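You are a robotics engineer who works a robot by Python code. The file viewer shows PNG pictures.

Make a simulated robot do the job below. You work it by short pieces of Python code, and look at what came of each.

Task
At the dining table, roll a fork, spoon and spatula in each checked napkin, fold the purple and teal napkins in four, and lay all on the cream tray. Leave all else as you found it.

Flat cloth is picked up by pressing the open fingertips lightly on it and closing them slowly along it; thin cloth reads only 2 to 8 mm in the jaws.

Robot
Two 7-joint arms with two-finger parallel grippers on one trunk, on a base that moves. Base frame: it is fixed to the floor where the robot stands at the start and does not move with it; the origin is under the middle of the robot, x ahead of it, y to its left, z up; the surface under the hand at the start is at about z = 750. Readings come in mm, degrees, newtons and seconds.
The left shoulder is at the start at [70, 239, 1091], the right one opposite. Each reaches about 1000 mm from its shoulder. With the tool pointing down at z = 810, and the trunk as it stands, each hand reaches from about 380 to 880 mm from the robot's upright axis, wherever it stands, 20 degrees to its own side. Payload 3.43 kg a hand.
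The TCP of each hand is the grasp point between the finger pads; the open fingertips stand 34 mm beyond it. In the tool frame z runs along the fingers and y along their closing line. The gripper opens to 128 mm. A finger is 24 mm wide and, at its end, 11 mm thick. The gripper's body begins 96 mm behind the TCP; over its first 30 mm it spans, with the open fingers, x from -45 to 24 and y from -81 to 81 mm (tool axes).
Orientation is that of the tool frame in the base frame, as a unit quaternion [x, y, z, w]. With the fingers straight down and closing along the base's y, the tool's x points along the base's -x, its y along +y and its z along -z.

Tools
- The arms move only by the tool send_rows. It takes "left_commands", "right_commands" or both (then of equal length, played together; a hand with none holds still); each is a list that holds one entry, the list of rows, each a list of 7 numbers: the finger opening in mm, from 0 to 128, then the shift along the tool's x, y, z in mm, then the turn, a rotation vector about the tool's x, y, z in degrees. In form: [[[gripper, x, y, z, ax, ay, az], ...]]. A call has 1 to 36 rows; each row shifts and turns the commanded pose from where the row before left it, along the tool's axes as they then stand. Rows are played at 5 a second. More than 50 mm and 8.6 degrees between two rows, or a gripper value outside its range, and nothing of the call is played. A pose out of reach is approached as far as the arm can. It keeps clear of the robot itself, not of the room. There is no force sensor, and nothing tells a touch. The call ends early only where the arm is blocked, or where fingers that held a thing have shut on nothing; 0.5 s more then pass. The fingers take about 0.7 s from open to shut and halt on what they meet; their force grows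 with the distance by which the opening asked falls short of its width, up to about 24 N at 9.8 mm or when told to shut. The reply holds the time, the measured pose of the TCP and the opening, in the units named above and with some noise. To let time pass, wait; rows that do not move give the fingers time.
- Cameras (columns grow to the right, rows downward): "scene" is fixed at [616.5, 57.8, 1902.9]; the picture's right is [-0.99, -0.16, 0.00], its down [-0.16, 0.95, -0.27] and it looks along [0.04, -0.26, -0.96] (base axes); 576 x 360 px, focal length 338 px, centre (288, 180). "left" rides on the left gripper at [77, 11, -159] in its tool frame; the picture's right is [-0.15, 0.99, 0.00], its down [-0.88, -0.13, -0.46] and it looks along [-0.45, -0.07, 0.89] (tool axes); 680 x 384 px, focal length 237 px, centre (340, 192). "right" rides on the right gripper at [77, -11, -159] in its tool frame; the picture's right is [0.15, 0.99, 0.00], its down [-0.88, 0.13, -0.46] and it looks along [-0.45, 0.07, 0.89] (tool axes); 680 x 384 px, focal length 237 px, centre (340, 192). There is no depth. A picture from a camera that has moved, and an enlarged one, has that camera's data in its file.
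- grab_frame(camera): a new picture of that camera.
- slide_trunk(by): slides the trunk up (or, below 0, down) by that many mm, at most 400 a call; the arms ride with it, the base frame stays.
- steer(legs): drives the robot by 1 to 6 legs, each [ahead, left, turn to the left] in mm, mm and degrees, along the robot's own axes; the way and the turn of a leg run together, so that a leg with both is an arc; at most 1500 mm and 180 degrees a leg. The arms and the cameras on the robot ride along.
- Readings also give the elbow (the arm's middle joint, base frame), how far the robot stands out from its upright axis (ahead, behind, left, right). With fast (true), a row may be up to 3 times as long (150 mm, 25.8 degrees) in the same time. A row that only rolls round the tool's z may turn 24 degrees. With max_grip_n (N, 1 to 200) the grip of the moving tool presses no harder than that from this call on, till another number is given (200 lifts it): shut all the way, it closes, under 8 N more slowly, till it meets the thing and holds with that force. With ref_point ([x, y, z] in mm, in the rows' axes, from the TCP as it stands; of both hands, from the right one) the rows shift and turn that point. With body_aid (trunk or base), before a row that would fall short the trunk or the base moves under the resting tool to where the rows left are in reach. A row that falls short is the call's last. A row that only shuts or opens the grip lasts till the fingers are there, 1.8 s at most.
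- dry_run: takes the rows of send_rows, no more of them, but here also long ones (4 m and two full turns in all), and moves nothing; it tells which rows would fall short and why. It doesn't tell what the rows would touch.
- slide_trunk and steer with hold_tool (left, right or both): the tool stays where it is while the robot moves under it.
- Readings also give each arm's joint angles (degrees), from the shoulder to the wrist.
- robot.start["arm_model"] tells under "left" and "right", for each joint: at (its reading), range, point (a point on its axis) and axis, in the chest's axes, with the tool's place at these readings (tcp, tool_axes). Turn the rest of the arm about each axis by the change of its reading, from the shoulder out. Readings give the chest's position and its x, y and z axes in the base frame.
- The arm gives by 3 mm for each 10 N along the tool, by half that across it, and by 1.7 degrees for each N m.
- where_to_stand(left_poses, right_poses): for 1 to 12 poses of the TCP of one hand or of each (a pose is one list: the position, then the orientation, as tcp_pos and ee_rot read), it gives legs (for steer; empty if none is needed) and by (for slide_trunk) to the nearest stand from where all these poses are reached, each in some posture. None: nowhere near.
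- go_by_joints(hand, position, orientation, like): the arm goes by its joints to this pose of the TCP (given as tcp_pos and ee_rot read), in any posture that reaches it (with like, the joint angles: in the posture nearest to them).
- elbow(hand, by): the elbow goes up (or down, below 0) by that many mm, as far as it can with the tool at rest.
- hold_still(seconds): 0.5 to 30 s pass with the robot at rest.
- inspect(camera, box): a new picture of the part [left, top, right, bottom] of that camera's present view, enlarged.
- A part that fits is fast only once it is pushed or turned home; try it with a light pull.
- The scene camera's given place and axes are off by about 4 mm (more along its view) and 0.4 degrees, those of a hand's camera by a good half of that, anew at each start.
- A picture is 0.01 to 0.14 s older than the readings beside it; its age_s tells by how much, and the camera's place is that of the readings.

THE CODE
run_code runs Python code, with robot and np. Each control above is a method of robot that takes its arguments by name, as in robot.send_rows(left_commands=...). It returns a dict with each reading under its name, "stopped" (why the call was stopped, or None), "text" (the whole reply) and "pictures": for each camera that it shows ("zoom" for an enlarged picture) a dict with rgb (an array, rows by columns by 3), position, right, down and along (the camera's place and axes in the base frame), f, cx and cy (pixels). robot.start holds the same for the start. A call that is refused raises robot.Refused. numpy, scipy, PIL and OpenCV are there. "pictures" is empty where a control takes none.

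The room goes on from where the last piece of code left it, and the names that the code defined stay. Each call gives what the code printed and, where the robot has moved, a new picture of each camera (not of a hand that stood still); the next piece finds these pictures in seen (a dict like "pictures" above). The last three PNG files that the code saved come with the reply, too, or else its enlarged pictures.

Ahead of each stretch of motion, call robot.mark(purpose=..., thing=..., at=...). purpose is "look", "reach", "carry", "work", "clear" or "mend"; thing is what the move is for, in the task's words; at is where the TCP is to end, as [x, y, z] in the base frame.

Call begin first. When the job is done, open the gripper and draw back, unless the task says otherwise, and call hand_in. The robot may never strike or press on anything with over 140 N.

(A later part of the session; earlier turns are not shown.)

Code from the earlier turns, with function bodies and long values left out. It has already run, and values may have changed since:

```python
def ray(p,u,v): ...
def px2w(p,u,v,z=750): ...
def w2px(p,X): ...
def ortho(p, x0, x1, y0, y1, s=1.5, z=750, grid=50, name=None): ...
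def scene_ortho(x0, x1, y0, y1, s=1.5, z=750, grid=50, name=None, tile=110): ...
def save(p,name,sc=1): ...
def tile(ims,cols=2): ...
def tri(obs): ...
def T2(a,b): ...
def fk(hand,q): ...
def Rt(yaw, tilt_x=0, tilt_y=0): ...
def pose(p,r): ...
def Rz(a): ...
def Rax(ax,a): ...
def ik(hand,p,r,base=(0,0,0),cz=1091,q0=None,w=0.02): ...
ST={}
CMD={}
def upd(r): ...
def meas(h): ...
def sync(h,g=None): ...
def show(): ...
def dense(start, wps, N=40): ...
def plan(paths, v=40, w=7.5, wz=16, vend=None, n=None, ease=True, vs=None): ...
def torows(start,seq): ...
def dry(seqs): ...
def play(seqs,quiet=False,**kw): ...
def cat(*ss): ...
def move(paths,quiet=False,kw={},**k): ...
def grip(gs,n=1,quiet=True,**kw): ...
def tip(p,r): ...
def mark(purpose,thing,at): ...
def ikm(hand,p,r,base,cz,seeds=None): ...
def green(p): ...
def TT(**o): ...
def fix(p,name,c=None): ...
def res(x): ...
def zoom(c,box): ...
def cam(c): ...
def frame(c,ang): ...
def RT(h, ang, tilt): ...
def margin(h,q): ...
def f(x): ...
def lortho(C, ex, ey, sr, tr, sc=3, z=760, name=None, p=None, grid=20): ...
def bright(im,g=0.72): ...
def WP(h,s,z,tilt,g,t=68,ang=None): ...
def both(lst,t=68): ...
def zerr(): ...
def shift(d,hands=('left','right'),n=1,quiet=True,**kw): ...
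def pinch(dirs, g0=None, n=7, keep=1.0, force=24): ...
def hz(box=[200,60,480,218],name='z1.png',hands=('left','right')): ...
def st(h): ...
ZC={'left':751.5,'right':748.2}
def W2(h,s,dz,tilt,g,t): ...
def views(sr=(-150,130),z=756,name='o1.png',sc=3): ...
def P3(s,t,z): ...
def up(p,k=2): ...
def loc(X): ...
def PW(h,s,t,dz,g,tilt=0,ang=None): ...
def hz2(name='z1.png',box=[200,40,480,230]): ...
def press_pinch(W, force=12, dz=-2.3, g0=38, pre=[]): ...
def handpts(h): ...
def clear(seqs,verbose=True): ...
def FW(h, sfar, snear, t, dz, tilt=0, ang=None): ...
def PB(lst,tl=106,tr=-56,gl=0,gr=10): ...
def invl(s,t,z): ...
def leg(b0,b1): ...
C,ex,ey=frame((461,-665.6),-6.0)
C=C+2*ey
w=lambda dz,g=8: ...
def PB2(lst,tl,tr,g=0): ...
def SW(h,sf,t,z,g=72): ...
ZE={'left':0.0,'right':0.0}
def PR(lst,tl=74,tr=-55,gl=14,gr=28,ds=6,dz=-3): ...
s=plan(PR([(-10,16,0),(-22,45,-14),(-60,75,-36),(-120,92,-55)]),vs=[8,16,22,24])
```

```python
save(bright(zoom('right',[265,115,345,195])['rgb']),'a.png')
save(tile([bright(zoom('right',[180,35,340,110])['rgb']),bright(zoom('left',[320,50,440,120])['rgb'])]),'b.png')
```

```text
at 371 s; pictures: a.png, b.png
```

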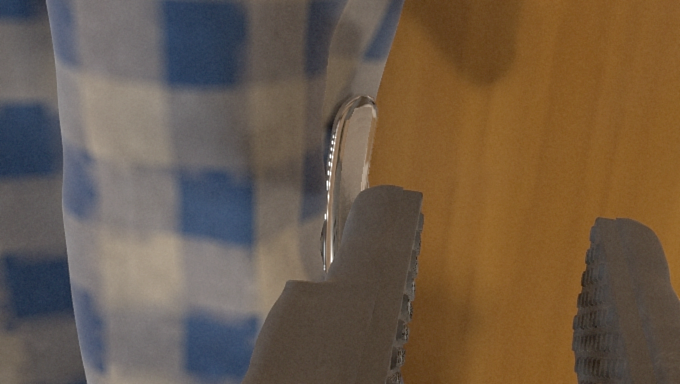

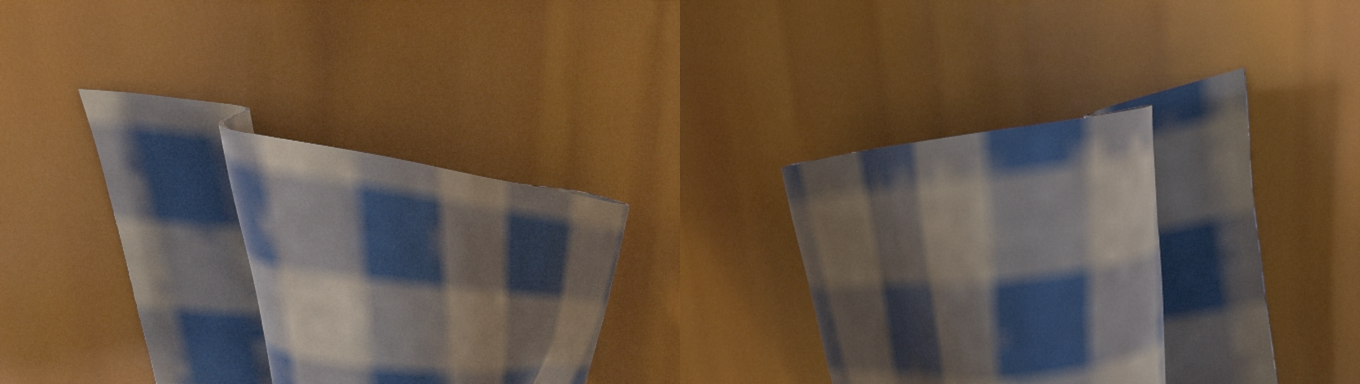

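```python
pA=zoom('right',[265,115,345,195])
P={'right':[PW('right',-46,-90,52,10,0)],'left':[PW('left',-45,70,62,40,0)]}
s=plan(P,v=18); print(len(s['left'])); clear(s)
mark('mend','handle end in the blue roll',P['right'][0][0])
play(s,quiet=True)
pB=zoom('right',[300,130,420,250]); save(bright(pB['rgb']),'a.png')
views((-130,90),756,'o1.png',4)
```

```text
6
{'right': {'pot': 479, 'leaves': 471, 'body_z': 136}, 'left': {'pot': 316, 'leaves': 317, 'body_z': 145}}
at 374 s; pictures: scene, right, left, a.png, o1.png
```

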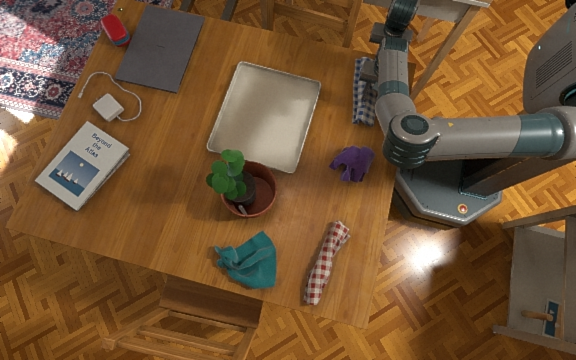

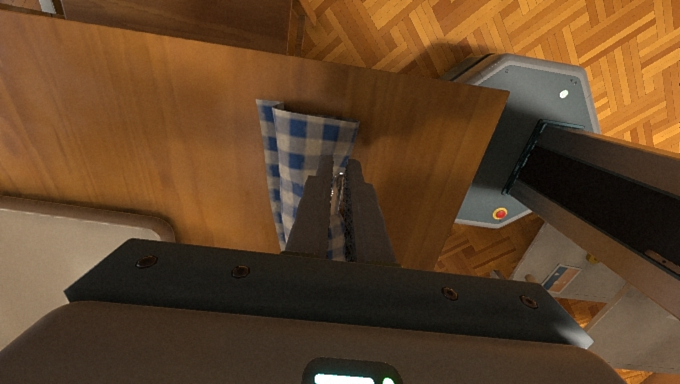

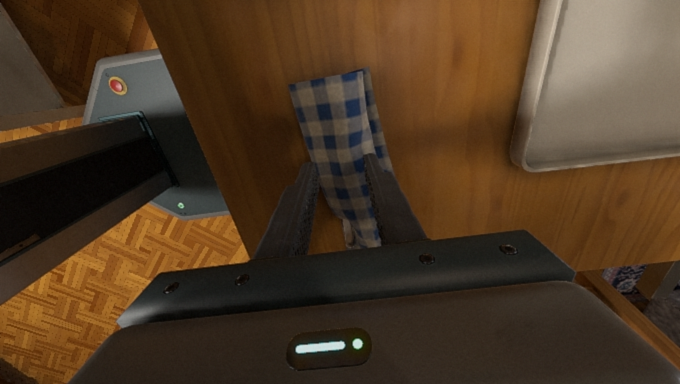

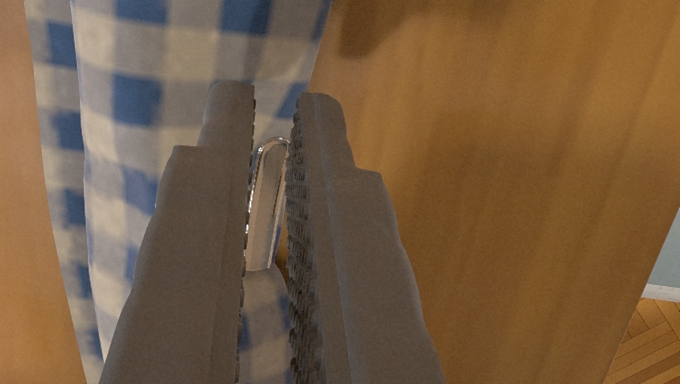

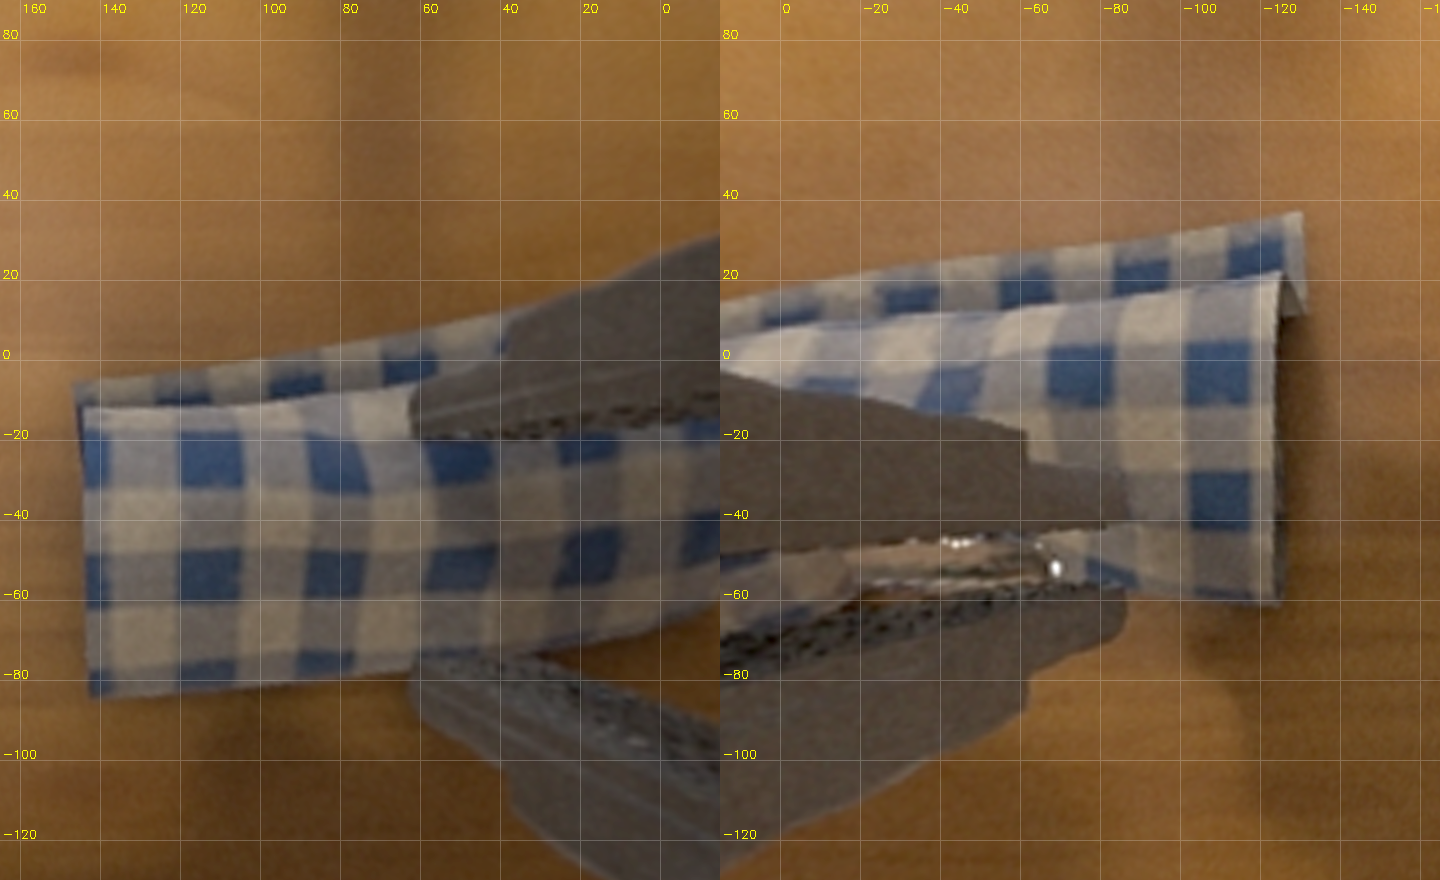

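```python
X=tri([(pA,361,97),(pB,277,137)]); print(X)
X=X[0] if isinstance(X,tuple) else X
print(loc(X))
pC=zoom('right',[320,160,365,225]); save(bright(pC['rgb']),'a.png')
pD=zoom('left',[320,200,390,260]); save(bright(pD['rgb']),'b.png')
pE=zoom('scene',[340,50,400,130]); save(bright(pE['rgb']),'c.png')
```

```text
(array([ 403.2, -724.5,  749.4]), array([0.3, 0.3]))
[-51.3 -66.6  -0.6]
at 374 s; pictures: a.png, b.png, c.png
```

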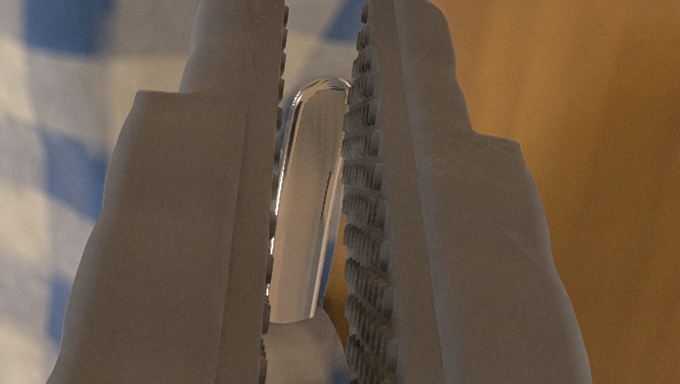

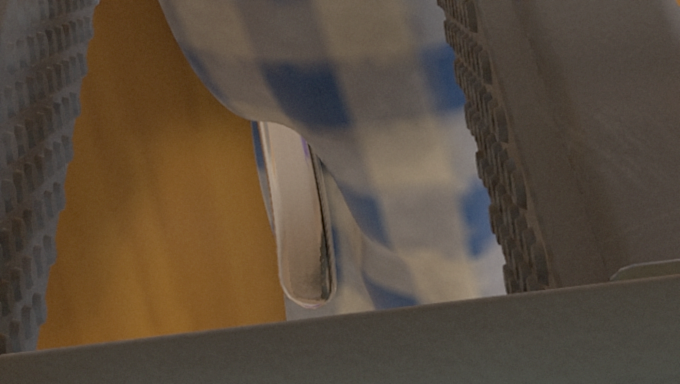

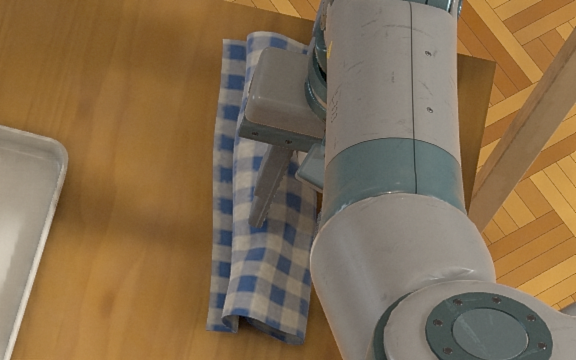

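```python
for a in [[(pC,327,78),(pD,312,306)],[(pA,361,97),(pC,327,78),(pD,312,306)],[(pC,293,322),(pD,278,123)]]:
    X,e=tri(a); print(loc(X).round(1),e)
for p,u,v in [(pC,327,78),(pC,293,322),(pD,312,306),(pD,278,123)]:
    print([loc(px2w(p,u,v,z)).round(1) for z in (751,755,760)])
print(ZC,ZE)
```

```text
[-50.6 -67.8   2.8] [0.5 0.5]
[-50.3 -67.5   2.6] [0.6 0.8 0.4]
[-51.2 -17.7   7.2] [0.7 0.7]
[array([-51.2, -67.1,   1. ]), array([-51. , -68.7,   5. ]), array([-50.6, -70.8,  10. ])]
[array([-52.3, -13.7,   1. ]), array([-52.1, -16.3,   5. ]), array([-51.7, -19.4,  10. ])]
[array([-50.2, -69.3,   1. ]), array([-50. , -65.9,   5. ]), array([-49.6, -61.7,  10. ])]
[array([-51.1, -21.8,   1. ]), array([-50.8, -19.1,   5. ]), array([-50.4, -15.8,  10. ])]
{'left': 751.5, 'right': 748.2} {'left': 0.0, 'right': 0.0}
at 374 s; pictures: none, as the robot has not moved
```

```python
mark('mend','handle end in the blue roll',PW('right',-50.7,-66,0.3,0)[0])
s=plan({'right':[PW('right',-50.7,-67,20,23),PW('right',-50.7,-66,5,23),PW('right',-50.7,-66,0.3,23)],
        'left':[PW('left',-48,88,62,40),PW('left',-49,94,62,40),PW('left',-49,95,62,40)]},vs=[22,10,4])
play(s,quiet=True); print(zerr())
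save(tile([bright(zoom('right',[300,110,400,220])['rgb']),bright(zoom('left',[300,190,400,260])['rgb'])]),'a.png')
```

```text
{'left': (np.float64(813.2), np.float64(-0.3)), 'right': (np.float64(761.7), np.float64(13.2))}
at 376 s; pictures: scene, right, left, a.png
```

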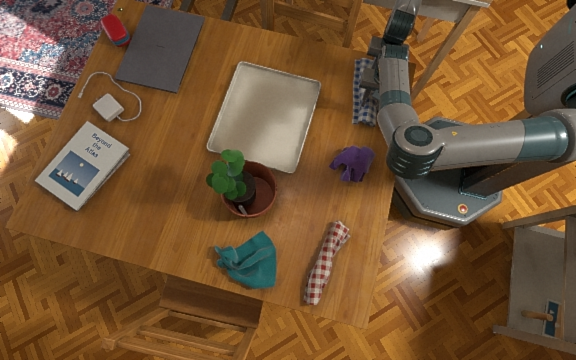

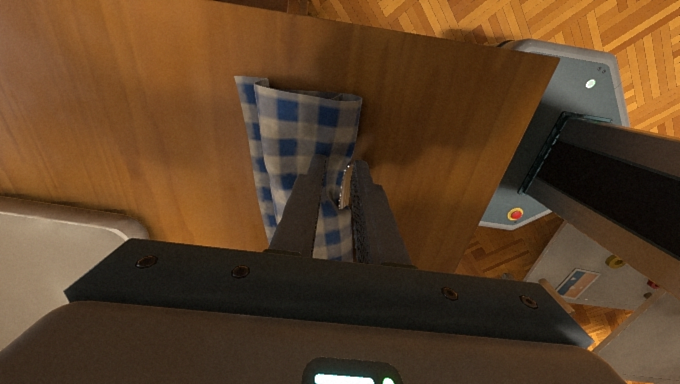

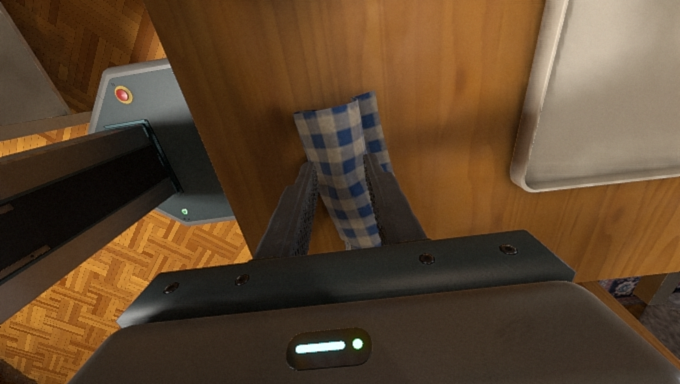

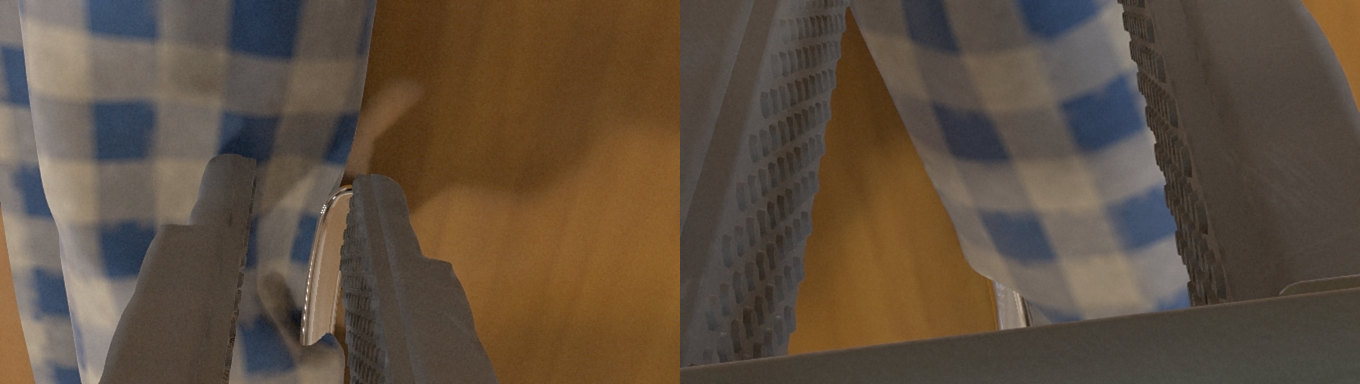

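```python
print(ST['right_tcp_pos'],CMD['right'][0], loc(np.array(ST['right_tcp_pos'])))
move({'right':[PW('right',-52,-66,30,23)]},v=15,quiet=True); print(zerr())
pC=zoom('right',[305,130,385,230]); pD=zoom('left',[310,200,390,260])
save(tile([bright(pC['rgb']),bright(pD['rgb'])]),'a.png')
views((-110,70),754,'o1.png',4)
```

```text
[404.9, -723.8, 795.7] [ 403.88791826 -723.94980822  782.5       ] [-49.7 -65.7  45.7]
{'left': (np.float64(814.3), np.float64(0.8)), 'right': (np.float64(778.4), np.float64(0.2))}
at 381 s; pictures: scene, right, a.png, o1.png
```

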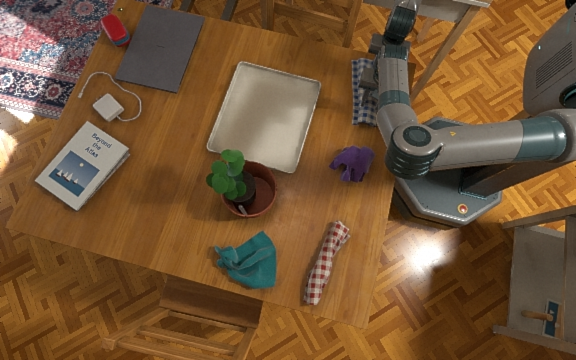

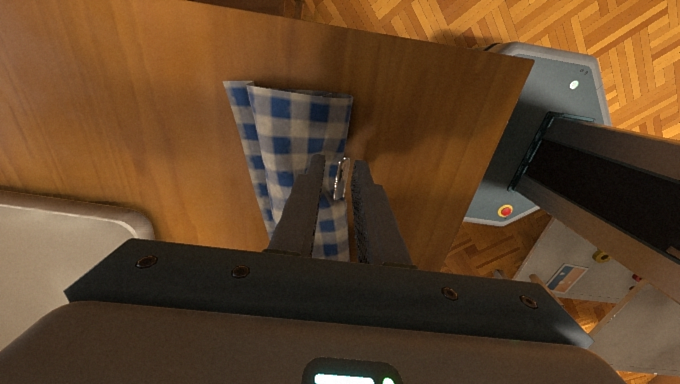

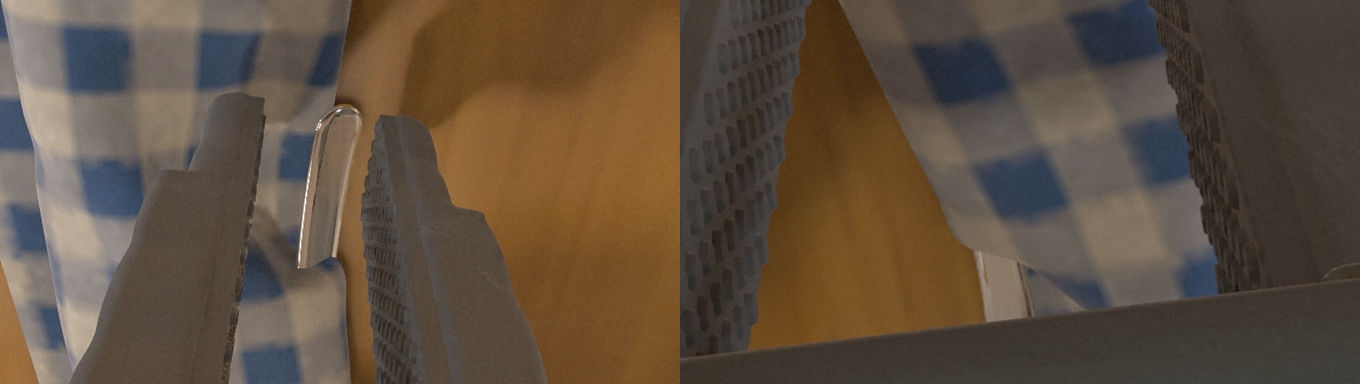

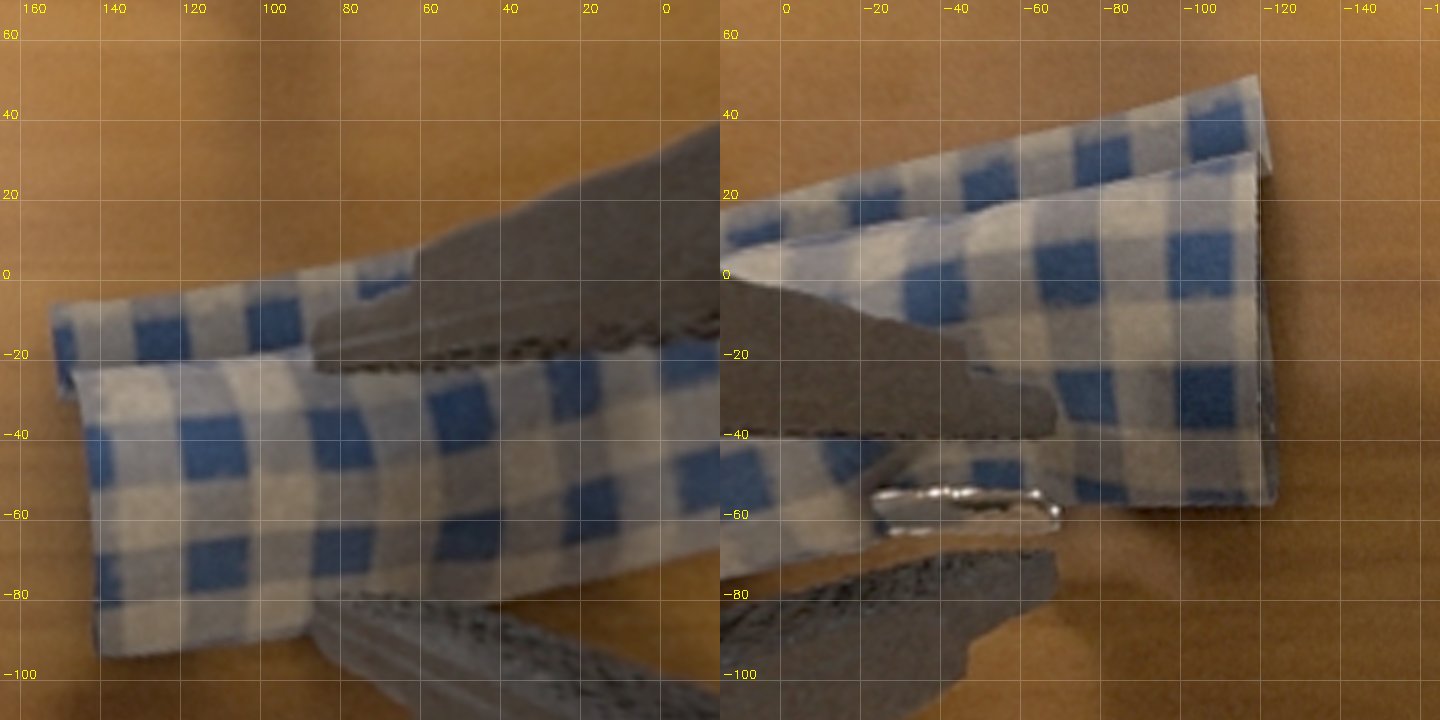

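```python
mark('mend','handle end in the blue roll',PW('right',-66,-57,-0.6,0)[0])
s=plan({'right':[PW('right',-65,-86,16,0),PW('right',-66,-88,4,0),PW('right',-66,-87,-0.6,0),PW('right',-66,-57,-0.6,0)]},vs=[14,8,4,6])
play(s,quiet=True); print(zerr(),ST['right_opening'])
pC=zoom('right',[290,110,400,230]); pD=zoom('left',[310,200,390,260])
save(tile([bright(pC['rgb']),bright(pD['rgb'])]),'a.png')
views((-110,70),754,'o1.png',4)
```

```text
{'left': (np.float64(813.3), np.float64(-0.2)), 'right': (np.float64(748.7), np.float64(1.1))} 0.0
at 384 s; pictures: scene, right, a.png, o1.png
```

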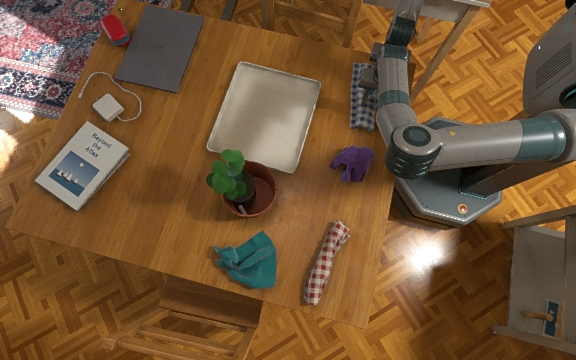

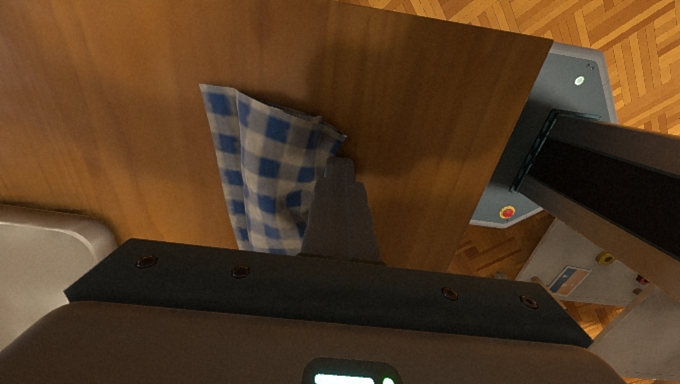

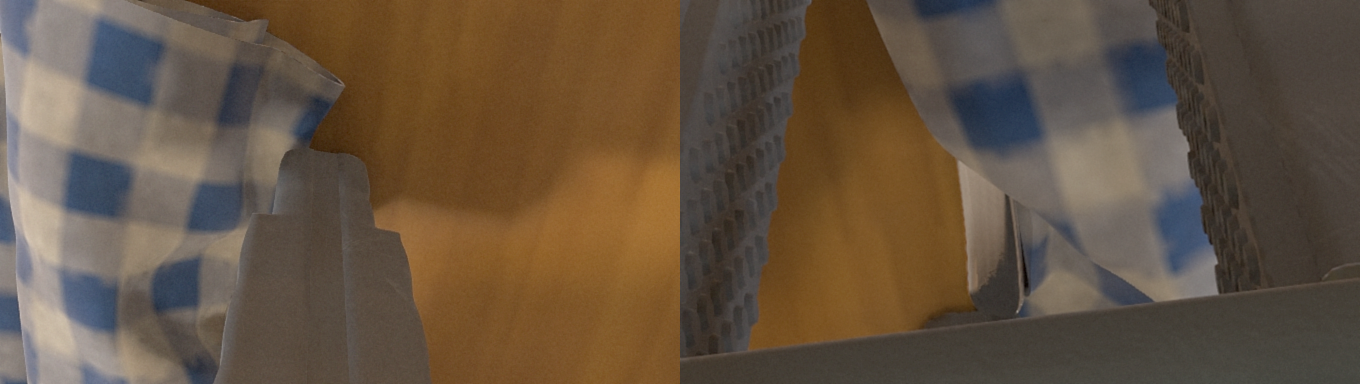

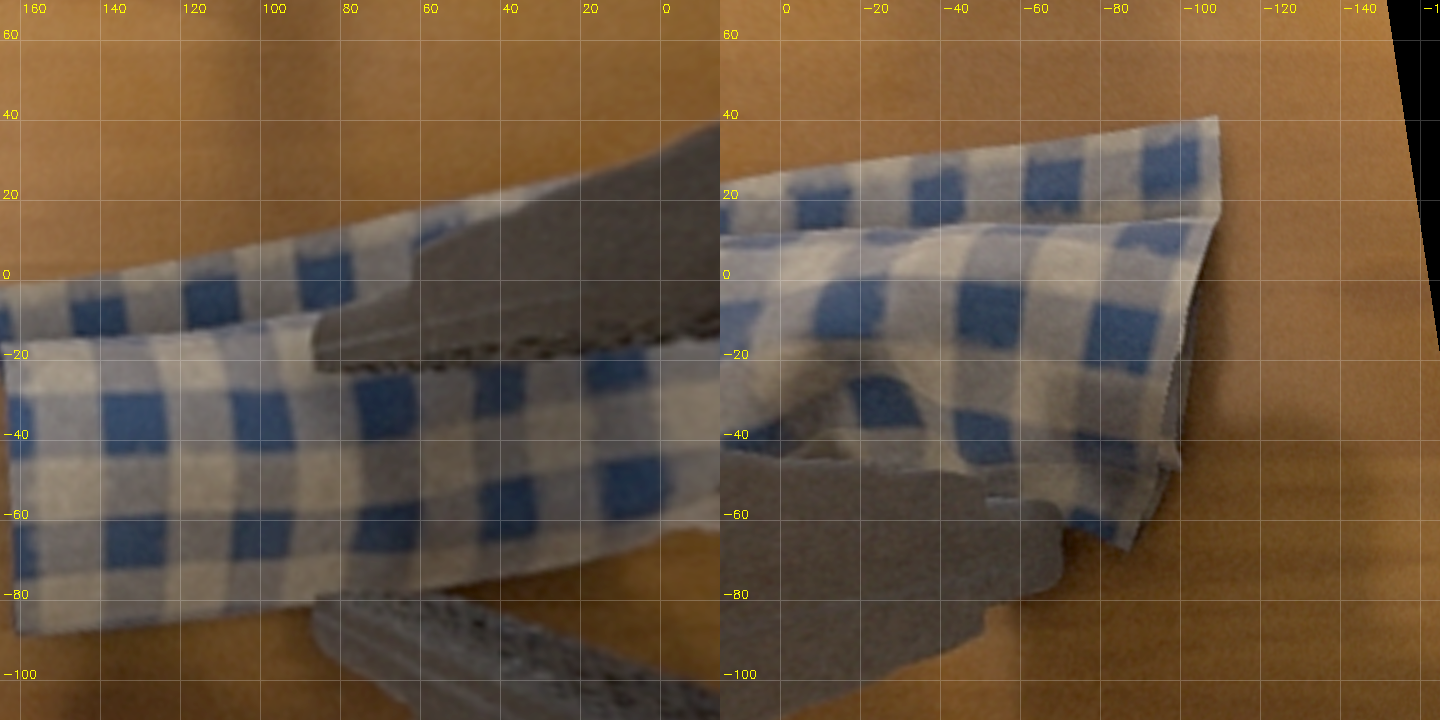

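```python
mark('mend','handle end in the blue roll',PW('right',-76,-50,14,30)[0])
s=plan({'right':[PW('right',-68,-58,8,0),PW('right',-74,-55,22,30),PW('right',-75,-52,24,30)],
        'left':[PW('left',-10,88,45,15),PW('left',11,80,14,0),PW('left',11,80,0,0)]},vs=[24,22,7])
clear(s)
play(s,quiet=True); print(zerr(),ST['right_opening'])
pC=zoom('right',[270,110,400,230]); pD=zoom('left',[230,170,350,270])
save(tile([bright(pC['rgb']),bright(pD['rgb'])]),'a.png')
views((-110,70),754,'o1.png',4)
```

```text
{'right': {'pot': 506, 'leaves': 527, 'body_z': 130}, 'left': {'pot': 311, 'leaves': 336, 'body_z': 132}}
{'left': (np.float64(752.0), np.float64(0.5)), 'right': (np.float64(772.4), np.float64(0.2))} 30.0
at 386 s; pictures: scene, right, left, a.png, o1.png
```

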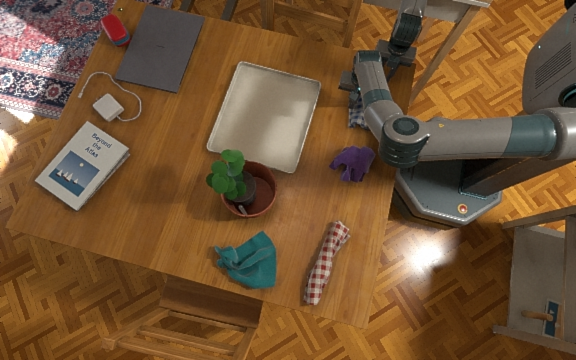

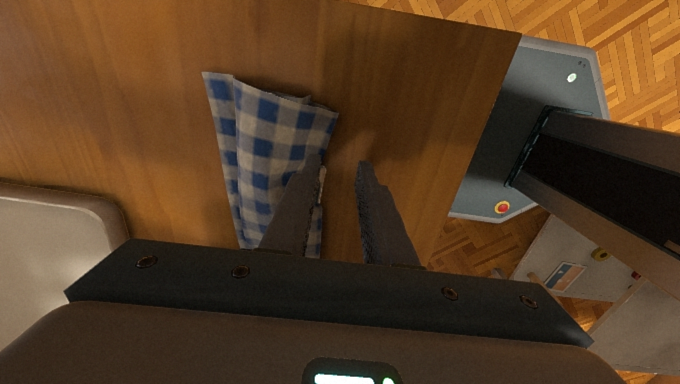

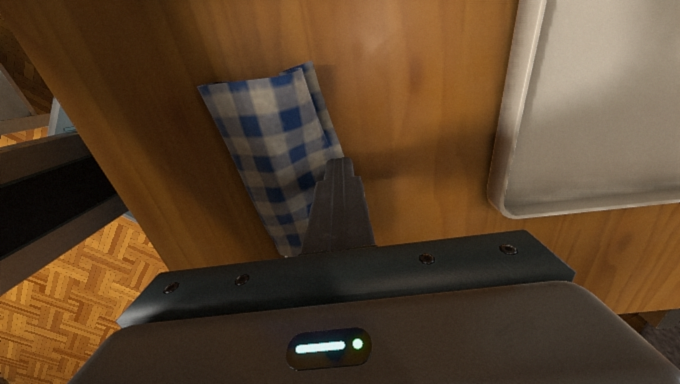

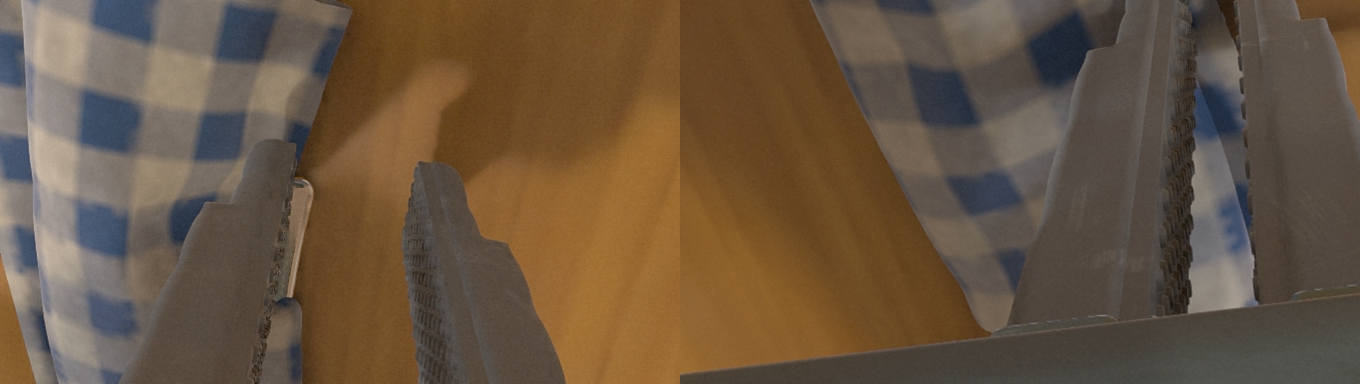

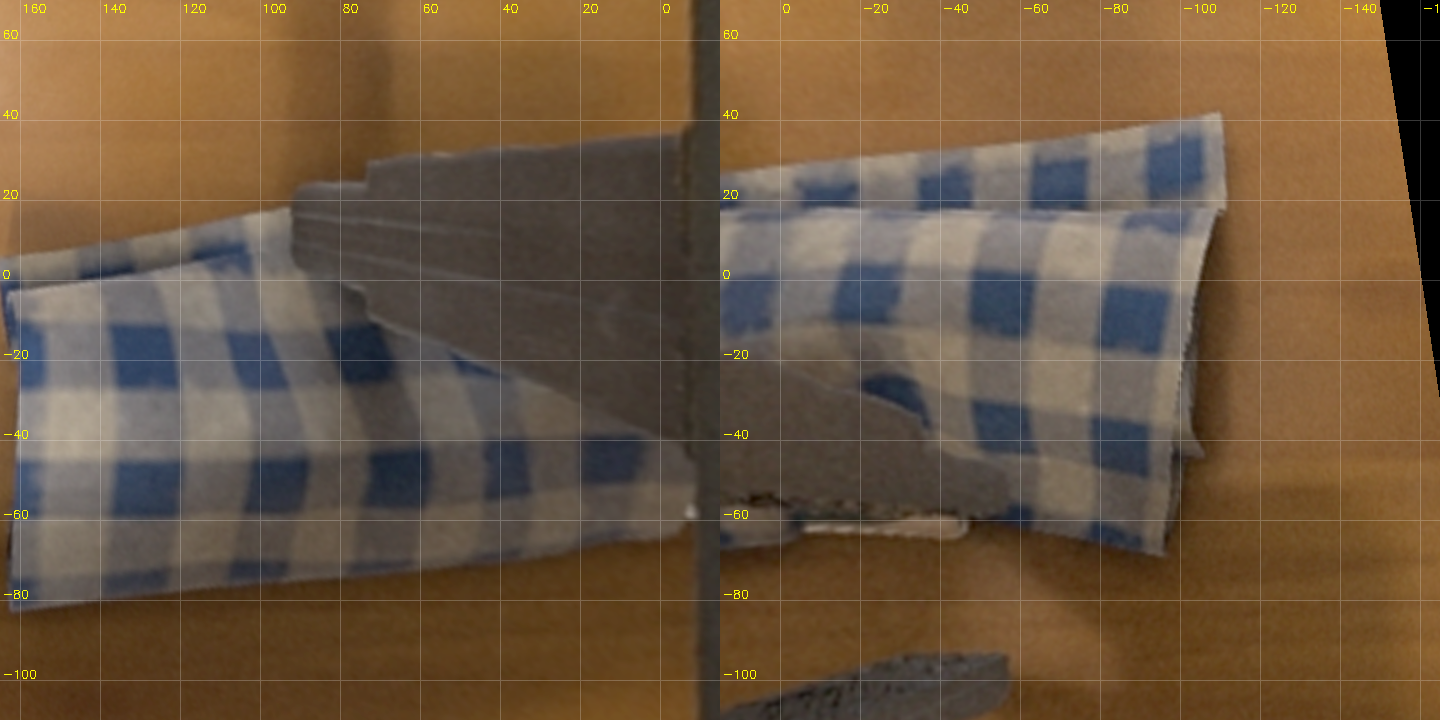

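```python
mark('mend','handle end in the blue roll',PW('right',-80.5,-47,2.0,30)[0])
s=plan({'right':[PW('right',-80.5,-47,9,30),PW('right',-80.5,-47,2.0,30)],
        'left':[PW('left',11,80,-0.5,0),PW('left',11,80,-1.0,0)]},vs=[12,4])
play(s,quiet=True); z=zerr(); print(z)
```

```text
{'left': (np.float64(751.9), np.float64(1.4)), 'right': (np.float64(750.6), np.float64(0.4))}
at 388 s; pictures: scene, right
```

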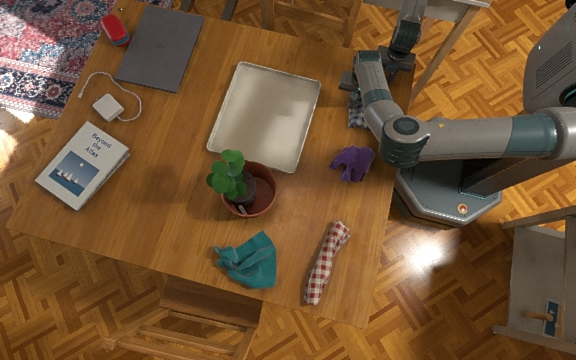

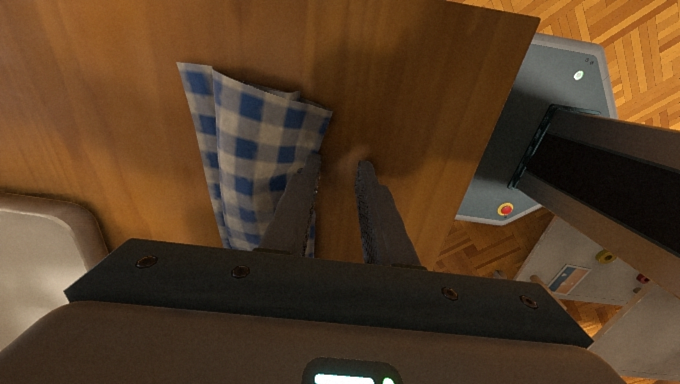

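```python
s=plan({'right':[PW('right',-80.5,-46.5,1.3,30),PW('right',-80,-16,1.3,30)]},vs=[2,6])
print(dry(s)['text'])
play(s,quiet=True); print(zerr())
pC=zoom('right',[270,110,400,230]); pD=zoom('left',[230,170,350,270])
save(tile([bright(pC['rgb']),bright(pD['rgb'])]),'a.png')
a=lortho(C,ex,ey,(-110,70),(-135,45),4,754,p=cam('right')); b=lortho(C,ex,ey,(-110,70),(20,200),4,754,p=cam('left')); save(tile([b,a]),'o1.png')
```

```text
DRY: every row is in reach
every row is in reach
{'left': (np.float64(751.9), np.float64(1.4)), 'right': (np.float64(749.9), np.float64(0.4))}
at 390 s; pictures: scene, right, a.png, o1.png
```

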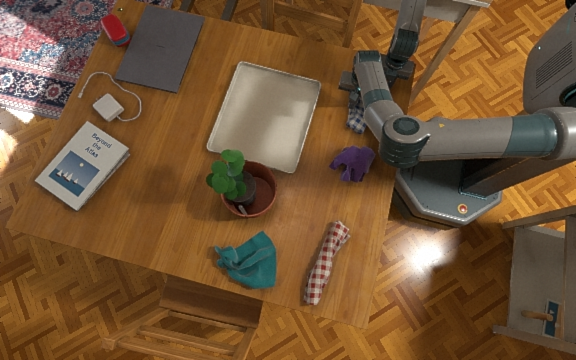

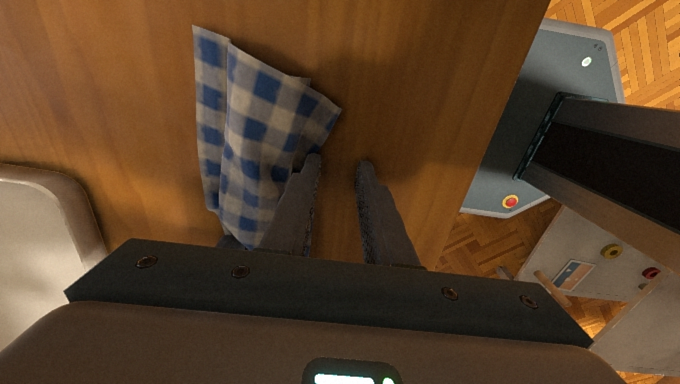

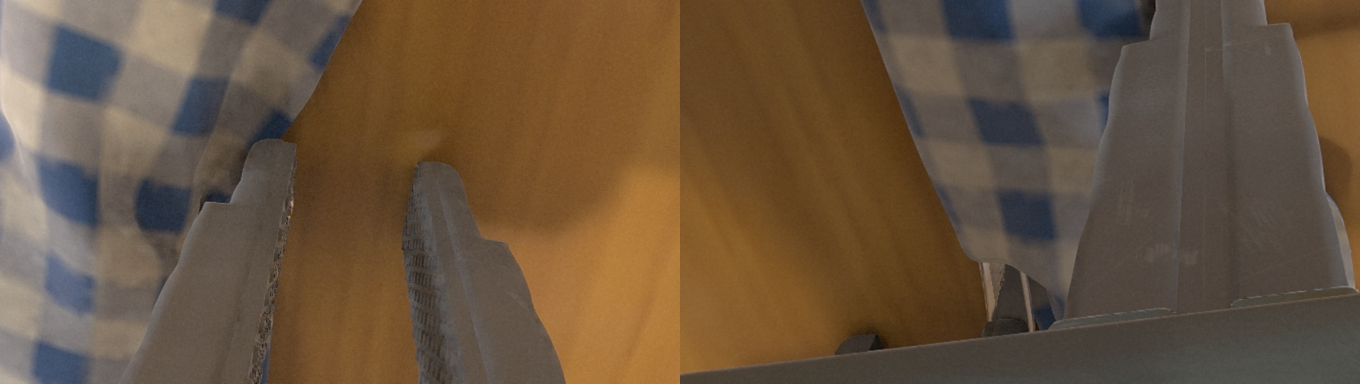

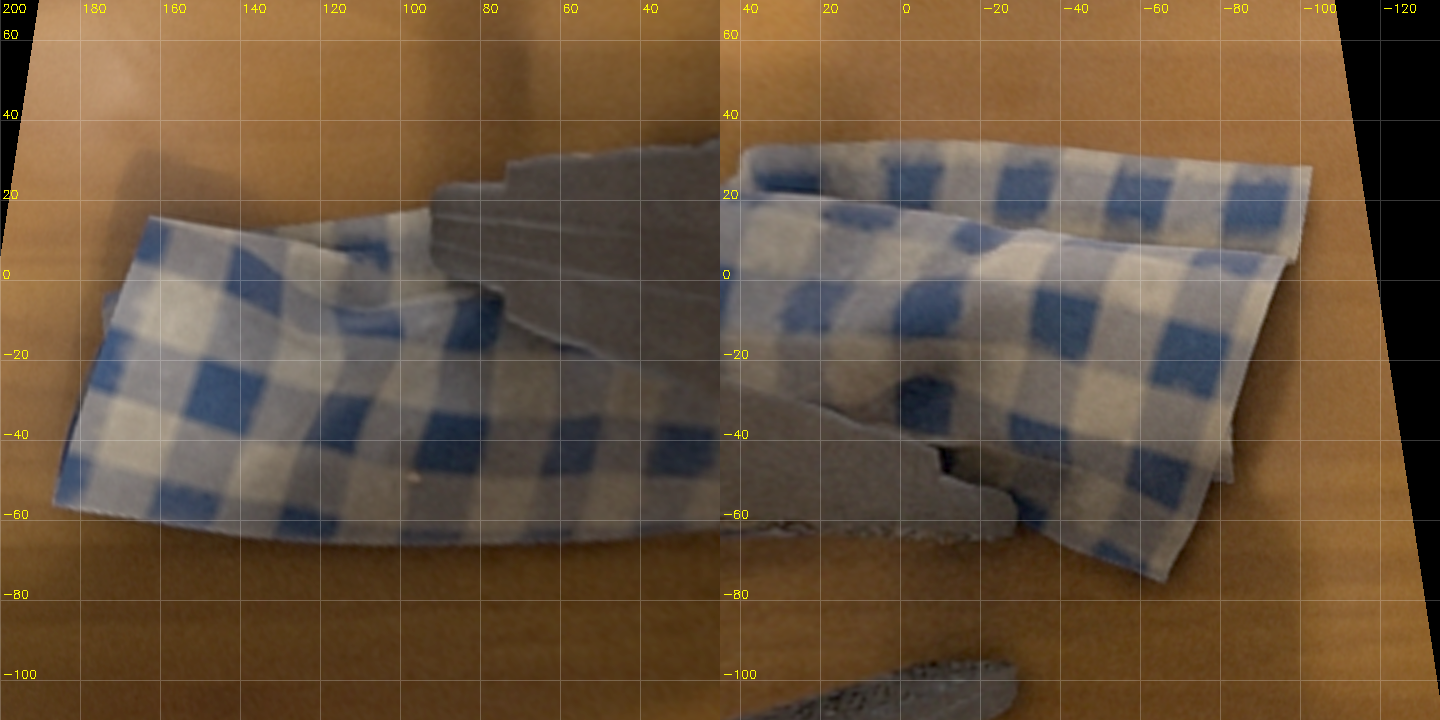

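```python
mark('mend','blue checked napkin roll',PW('right',-66,-50,32,30)[0])
s=plan({'right':[PW('right',-86,-47,1.3,30),PW('right',-86,-47,10,30),PW('right',-68,-52,34,30)],
        'left':[PW('left',11,80,-1,0),PW('left',11,80,10,0),PW('left',-45,85,70,45)]},vs=[8,8,25])
play(s,quiet=True); print(zerr())
pC=zoom('right',[290,120,400,230]); pD=zoom('left',[290,190,390,265])
save(tile([bright(pC['rgb']),bright(pD['rgb'])]),'a.png')
a=lortho(C,ex,ey,(-110,70),(-135,45),4,754,p=cam('right')); b=lortho(C,ex,ey,(-110,70),(20,200),4,754,p=cam('left')); save(tile([b,a]),'o1.png')
```

```text
{'left': (np.float64(821.4), np.float64(-0.1)), 'right': (np.float64(782.2), np.float64(0.0))}
at 393 s; pictures: scene, right, left, a.png, o1.png
```

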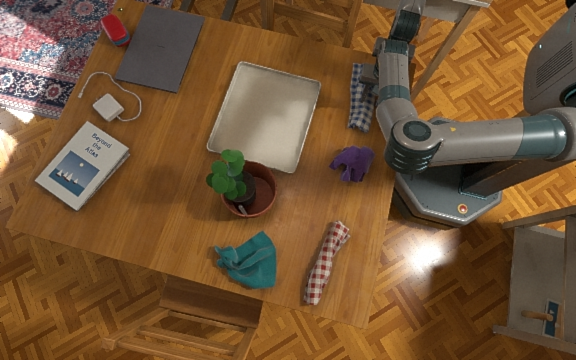

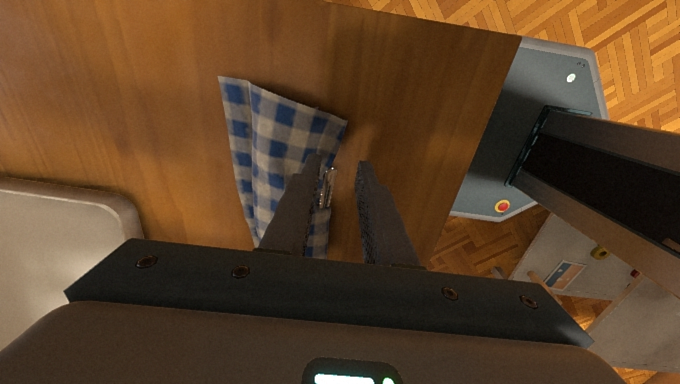

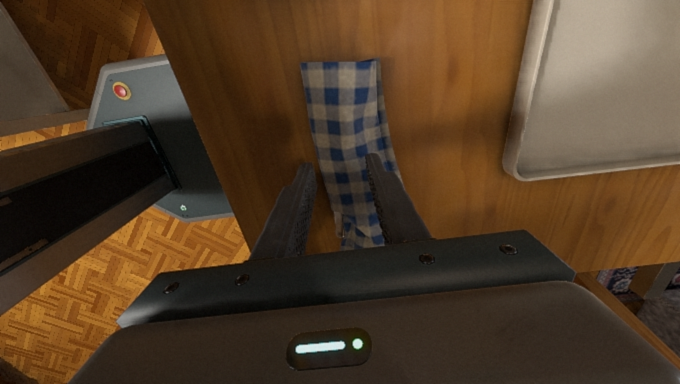

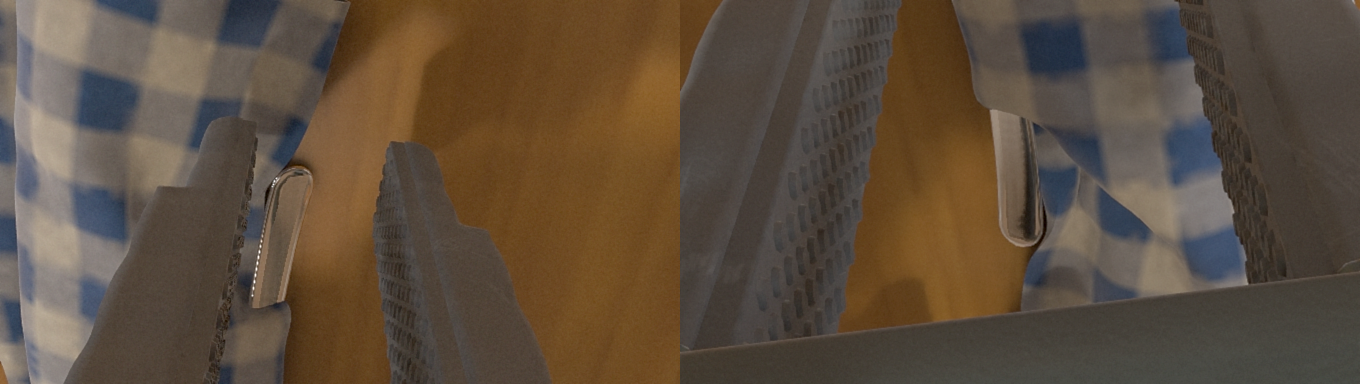

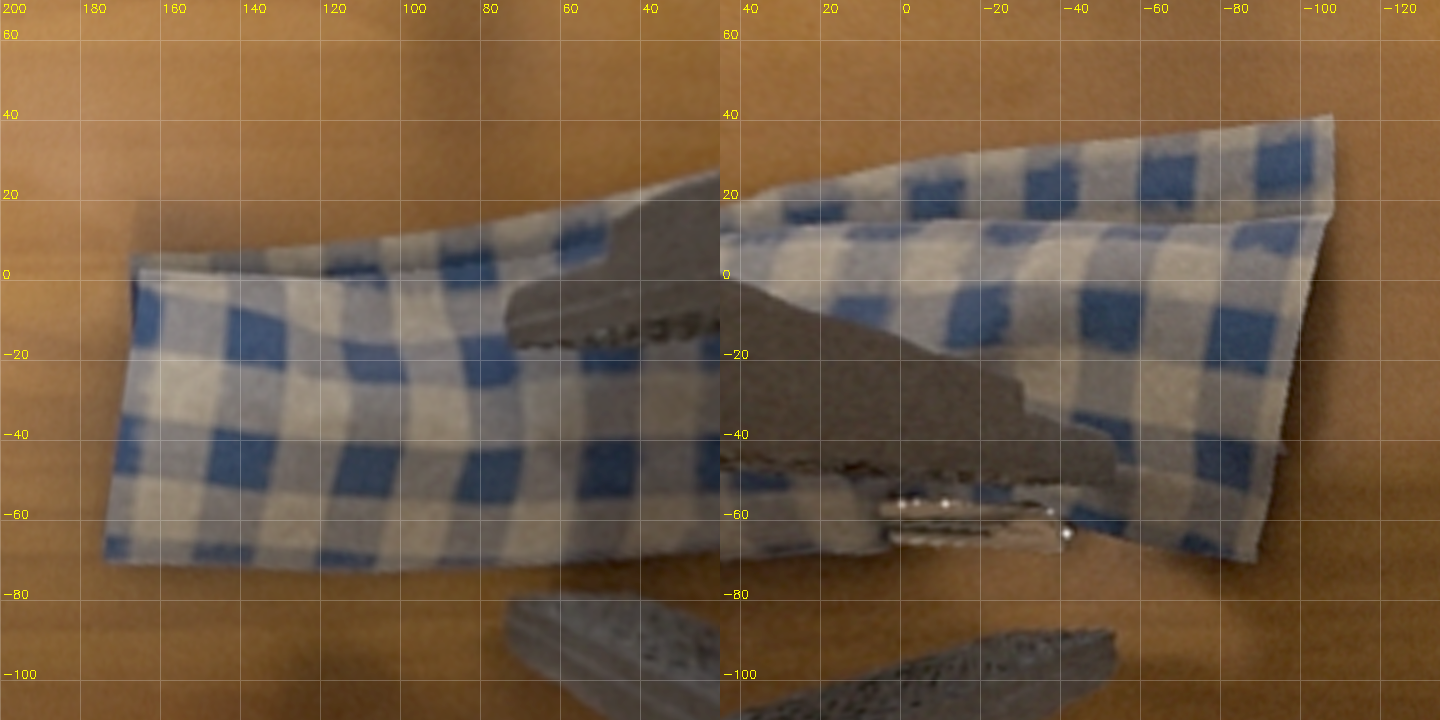

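```python
pE=zoom('scene',[340,100,390,140]); save(bright(pE['rgb']),'a.png')
pF=zoom('right',[200,60,360,150]); pG=zoom('left',[290,45,410,115]); save(tile([bright(pG['rgb']),bright(pF['rgb'])]),'b.png')
lortho(C,ex,ey,(-110,70),(-130,190),4,756,'o1.png')
```

```text
at 393 s; pictures: a.png, b.png, o1.png
```

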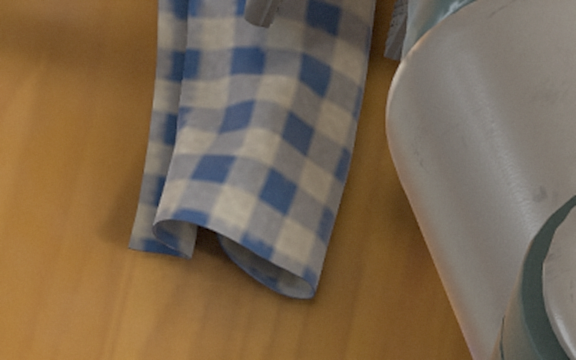

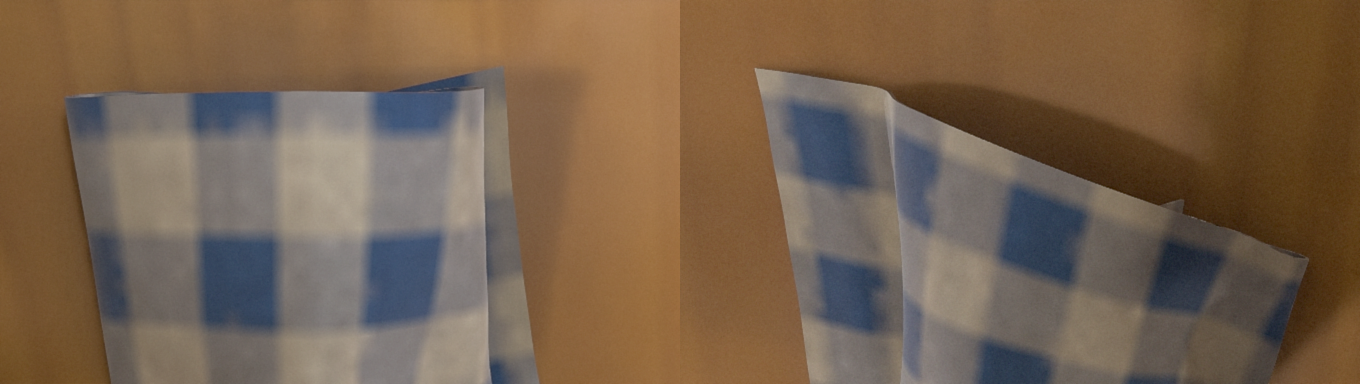

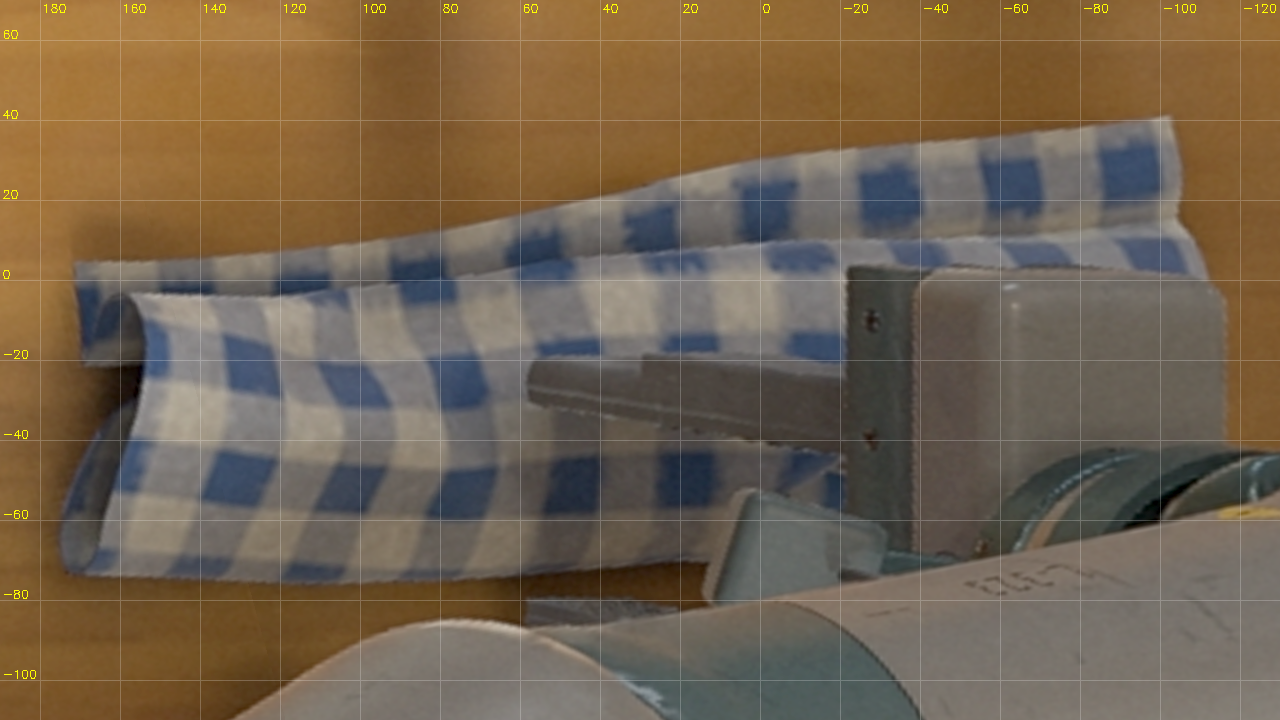

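```python
mark('mend','top layer of the blue roll',PW('left',-5,118,0,0)[0])
s=plan({'left':[PW('left',-10,112,42,24),PW('left',-5,118,26,24),PW('left',-5,118,8,24),PW('left',-5,118,2,24)],
        'right':[PW('right',-20,-50,50,30),PW('right',20,-50,52,30),PW('right',35,-50,52,30),PW('right',38,-50,52,30)]},vs=[24,20,9,4])
play(s,quiet=True); print(zerr())
save(tile([bright(zoom('left',[260,70,420,230])['rgb']),bright(zoom('right',[280,90,480,260])['rgb'])]),'a.png')
```

```text
{'left': (np.float64(754.4), np.float64(0.9)), 'right': (np.float64(800.2), np.float64(0.0))}
at 395 s; pictures: scene, right, left, a.png
```

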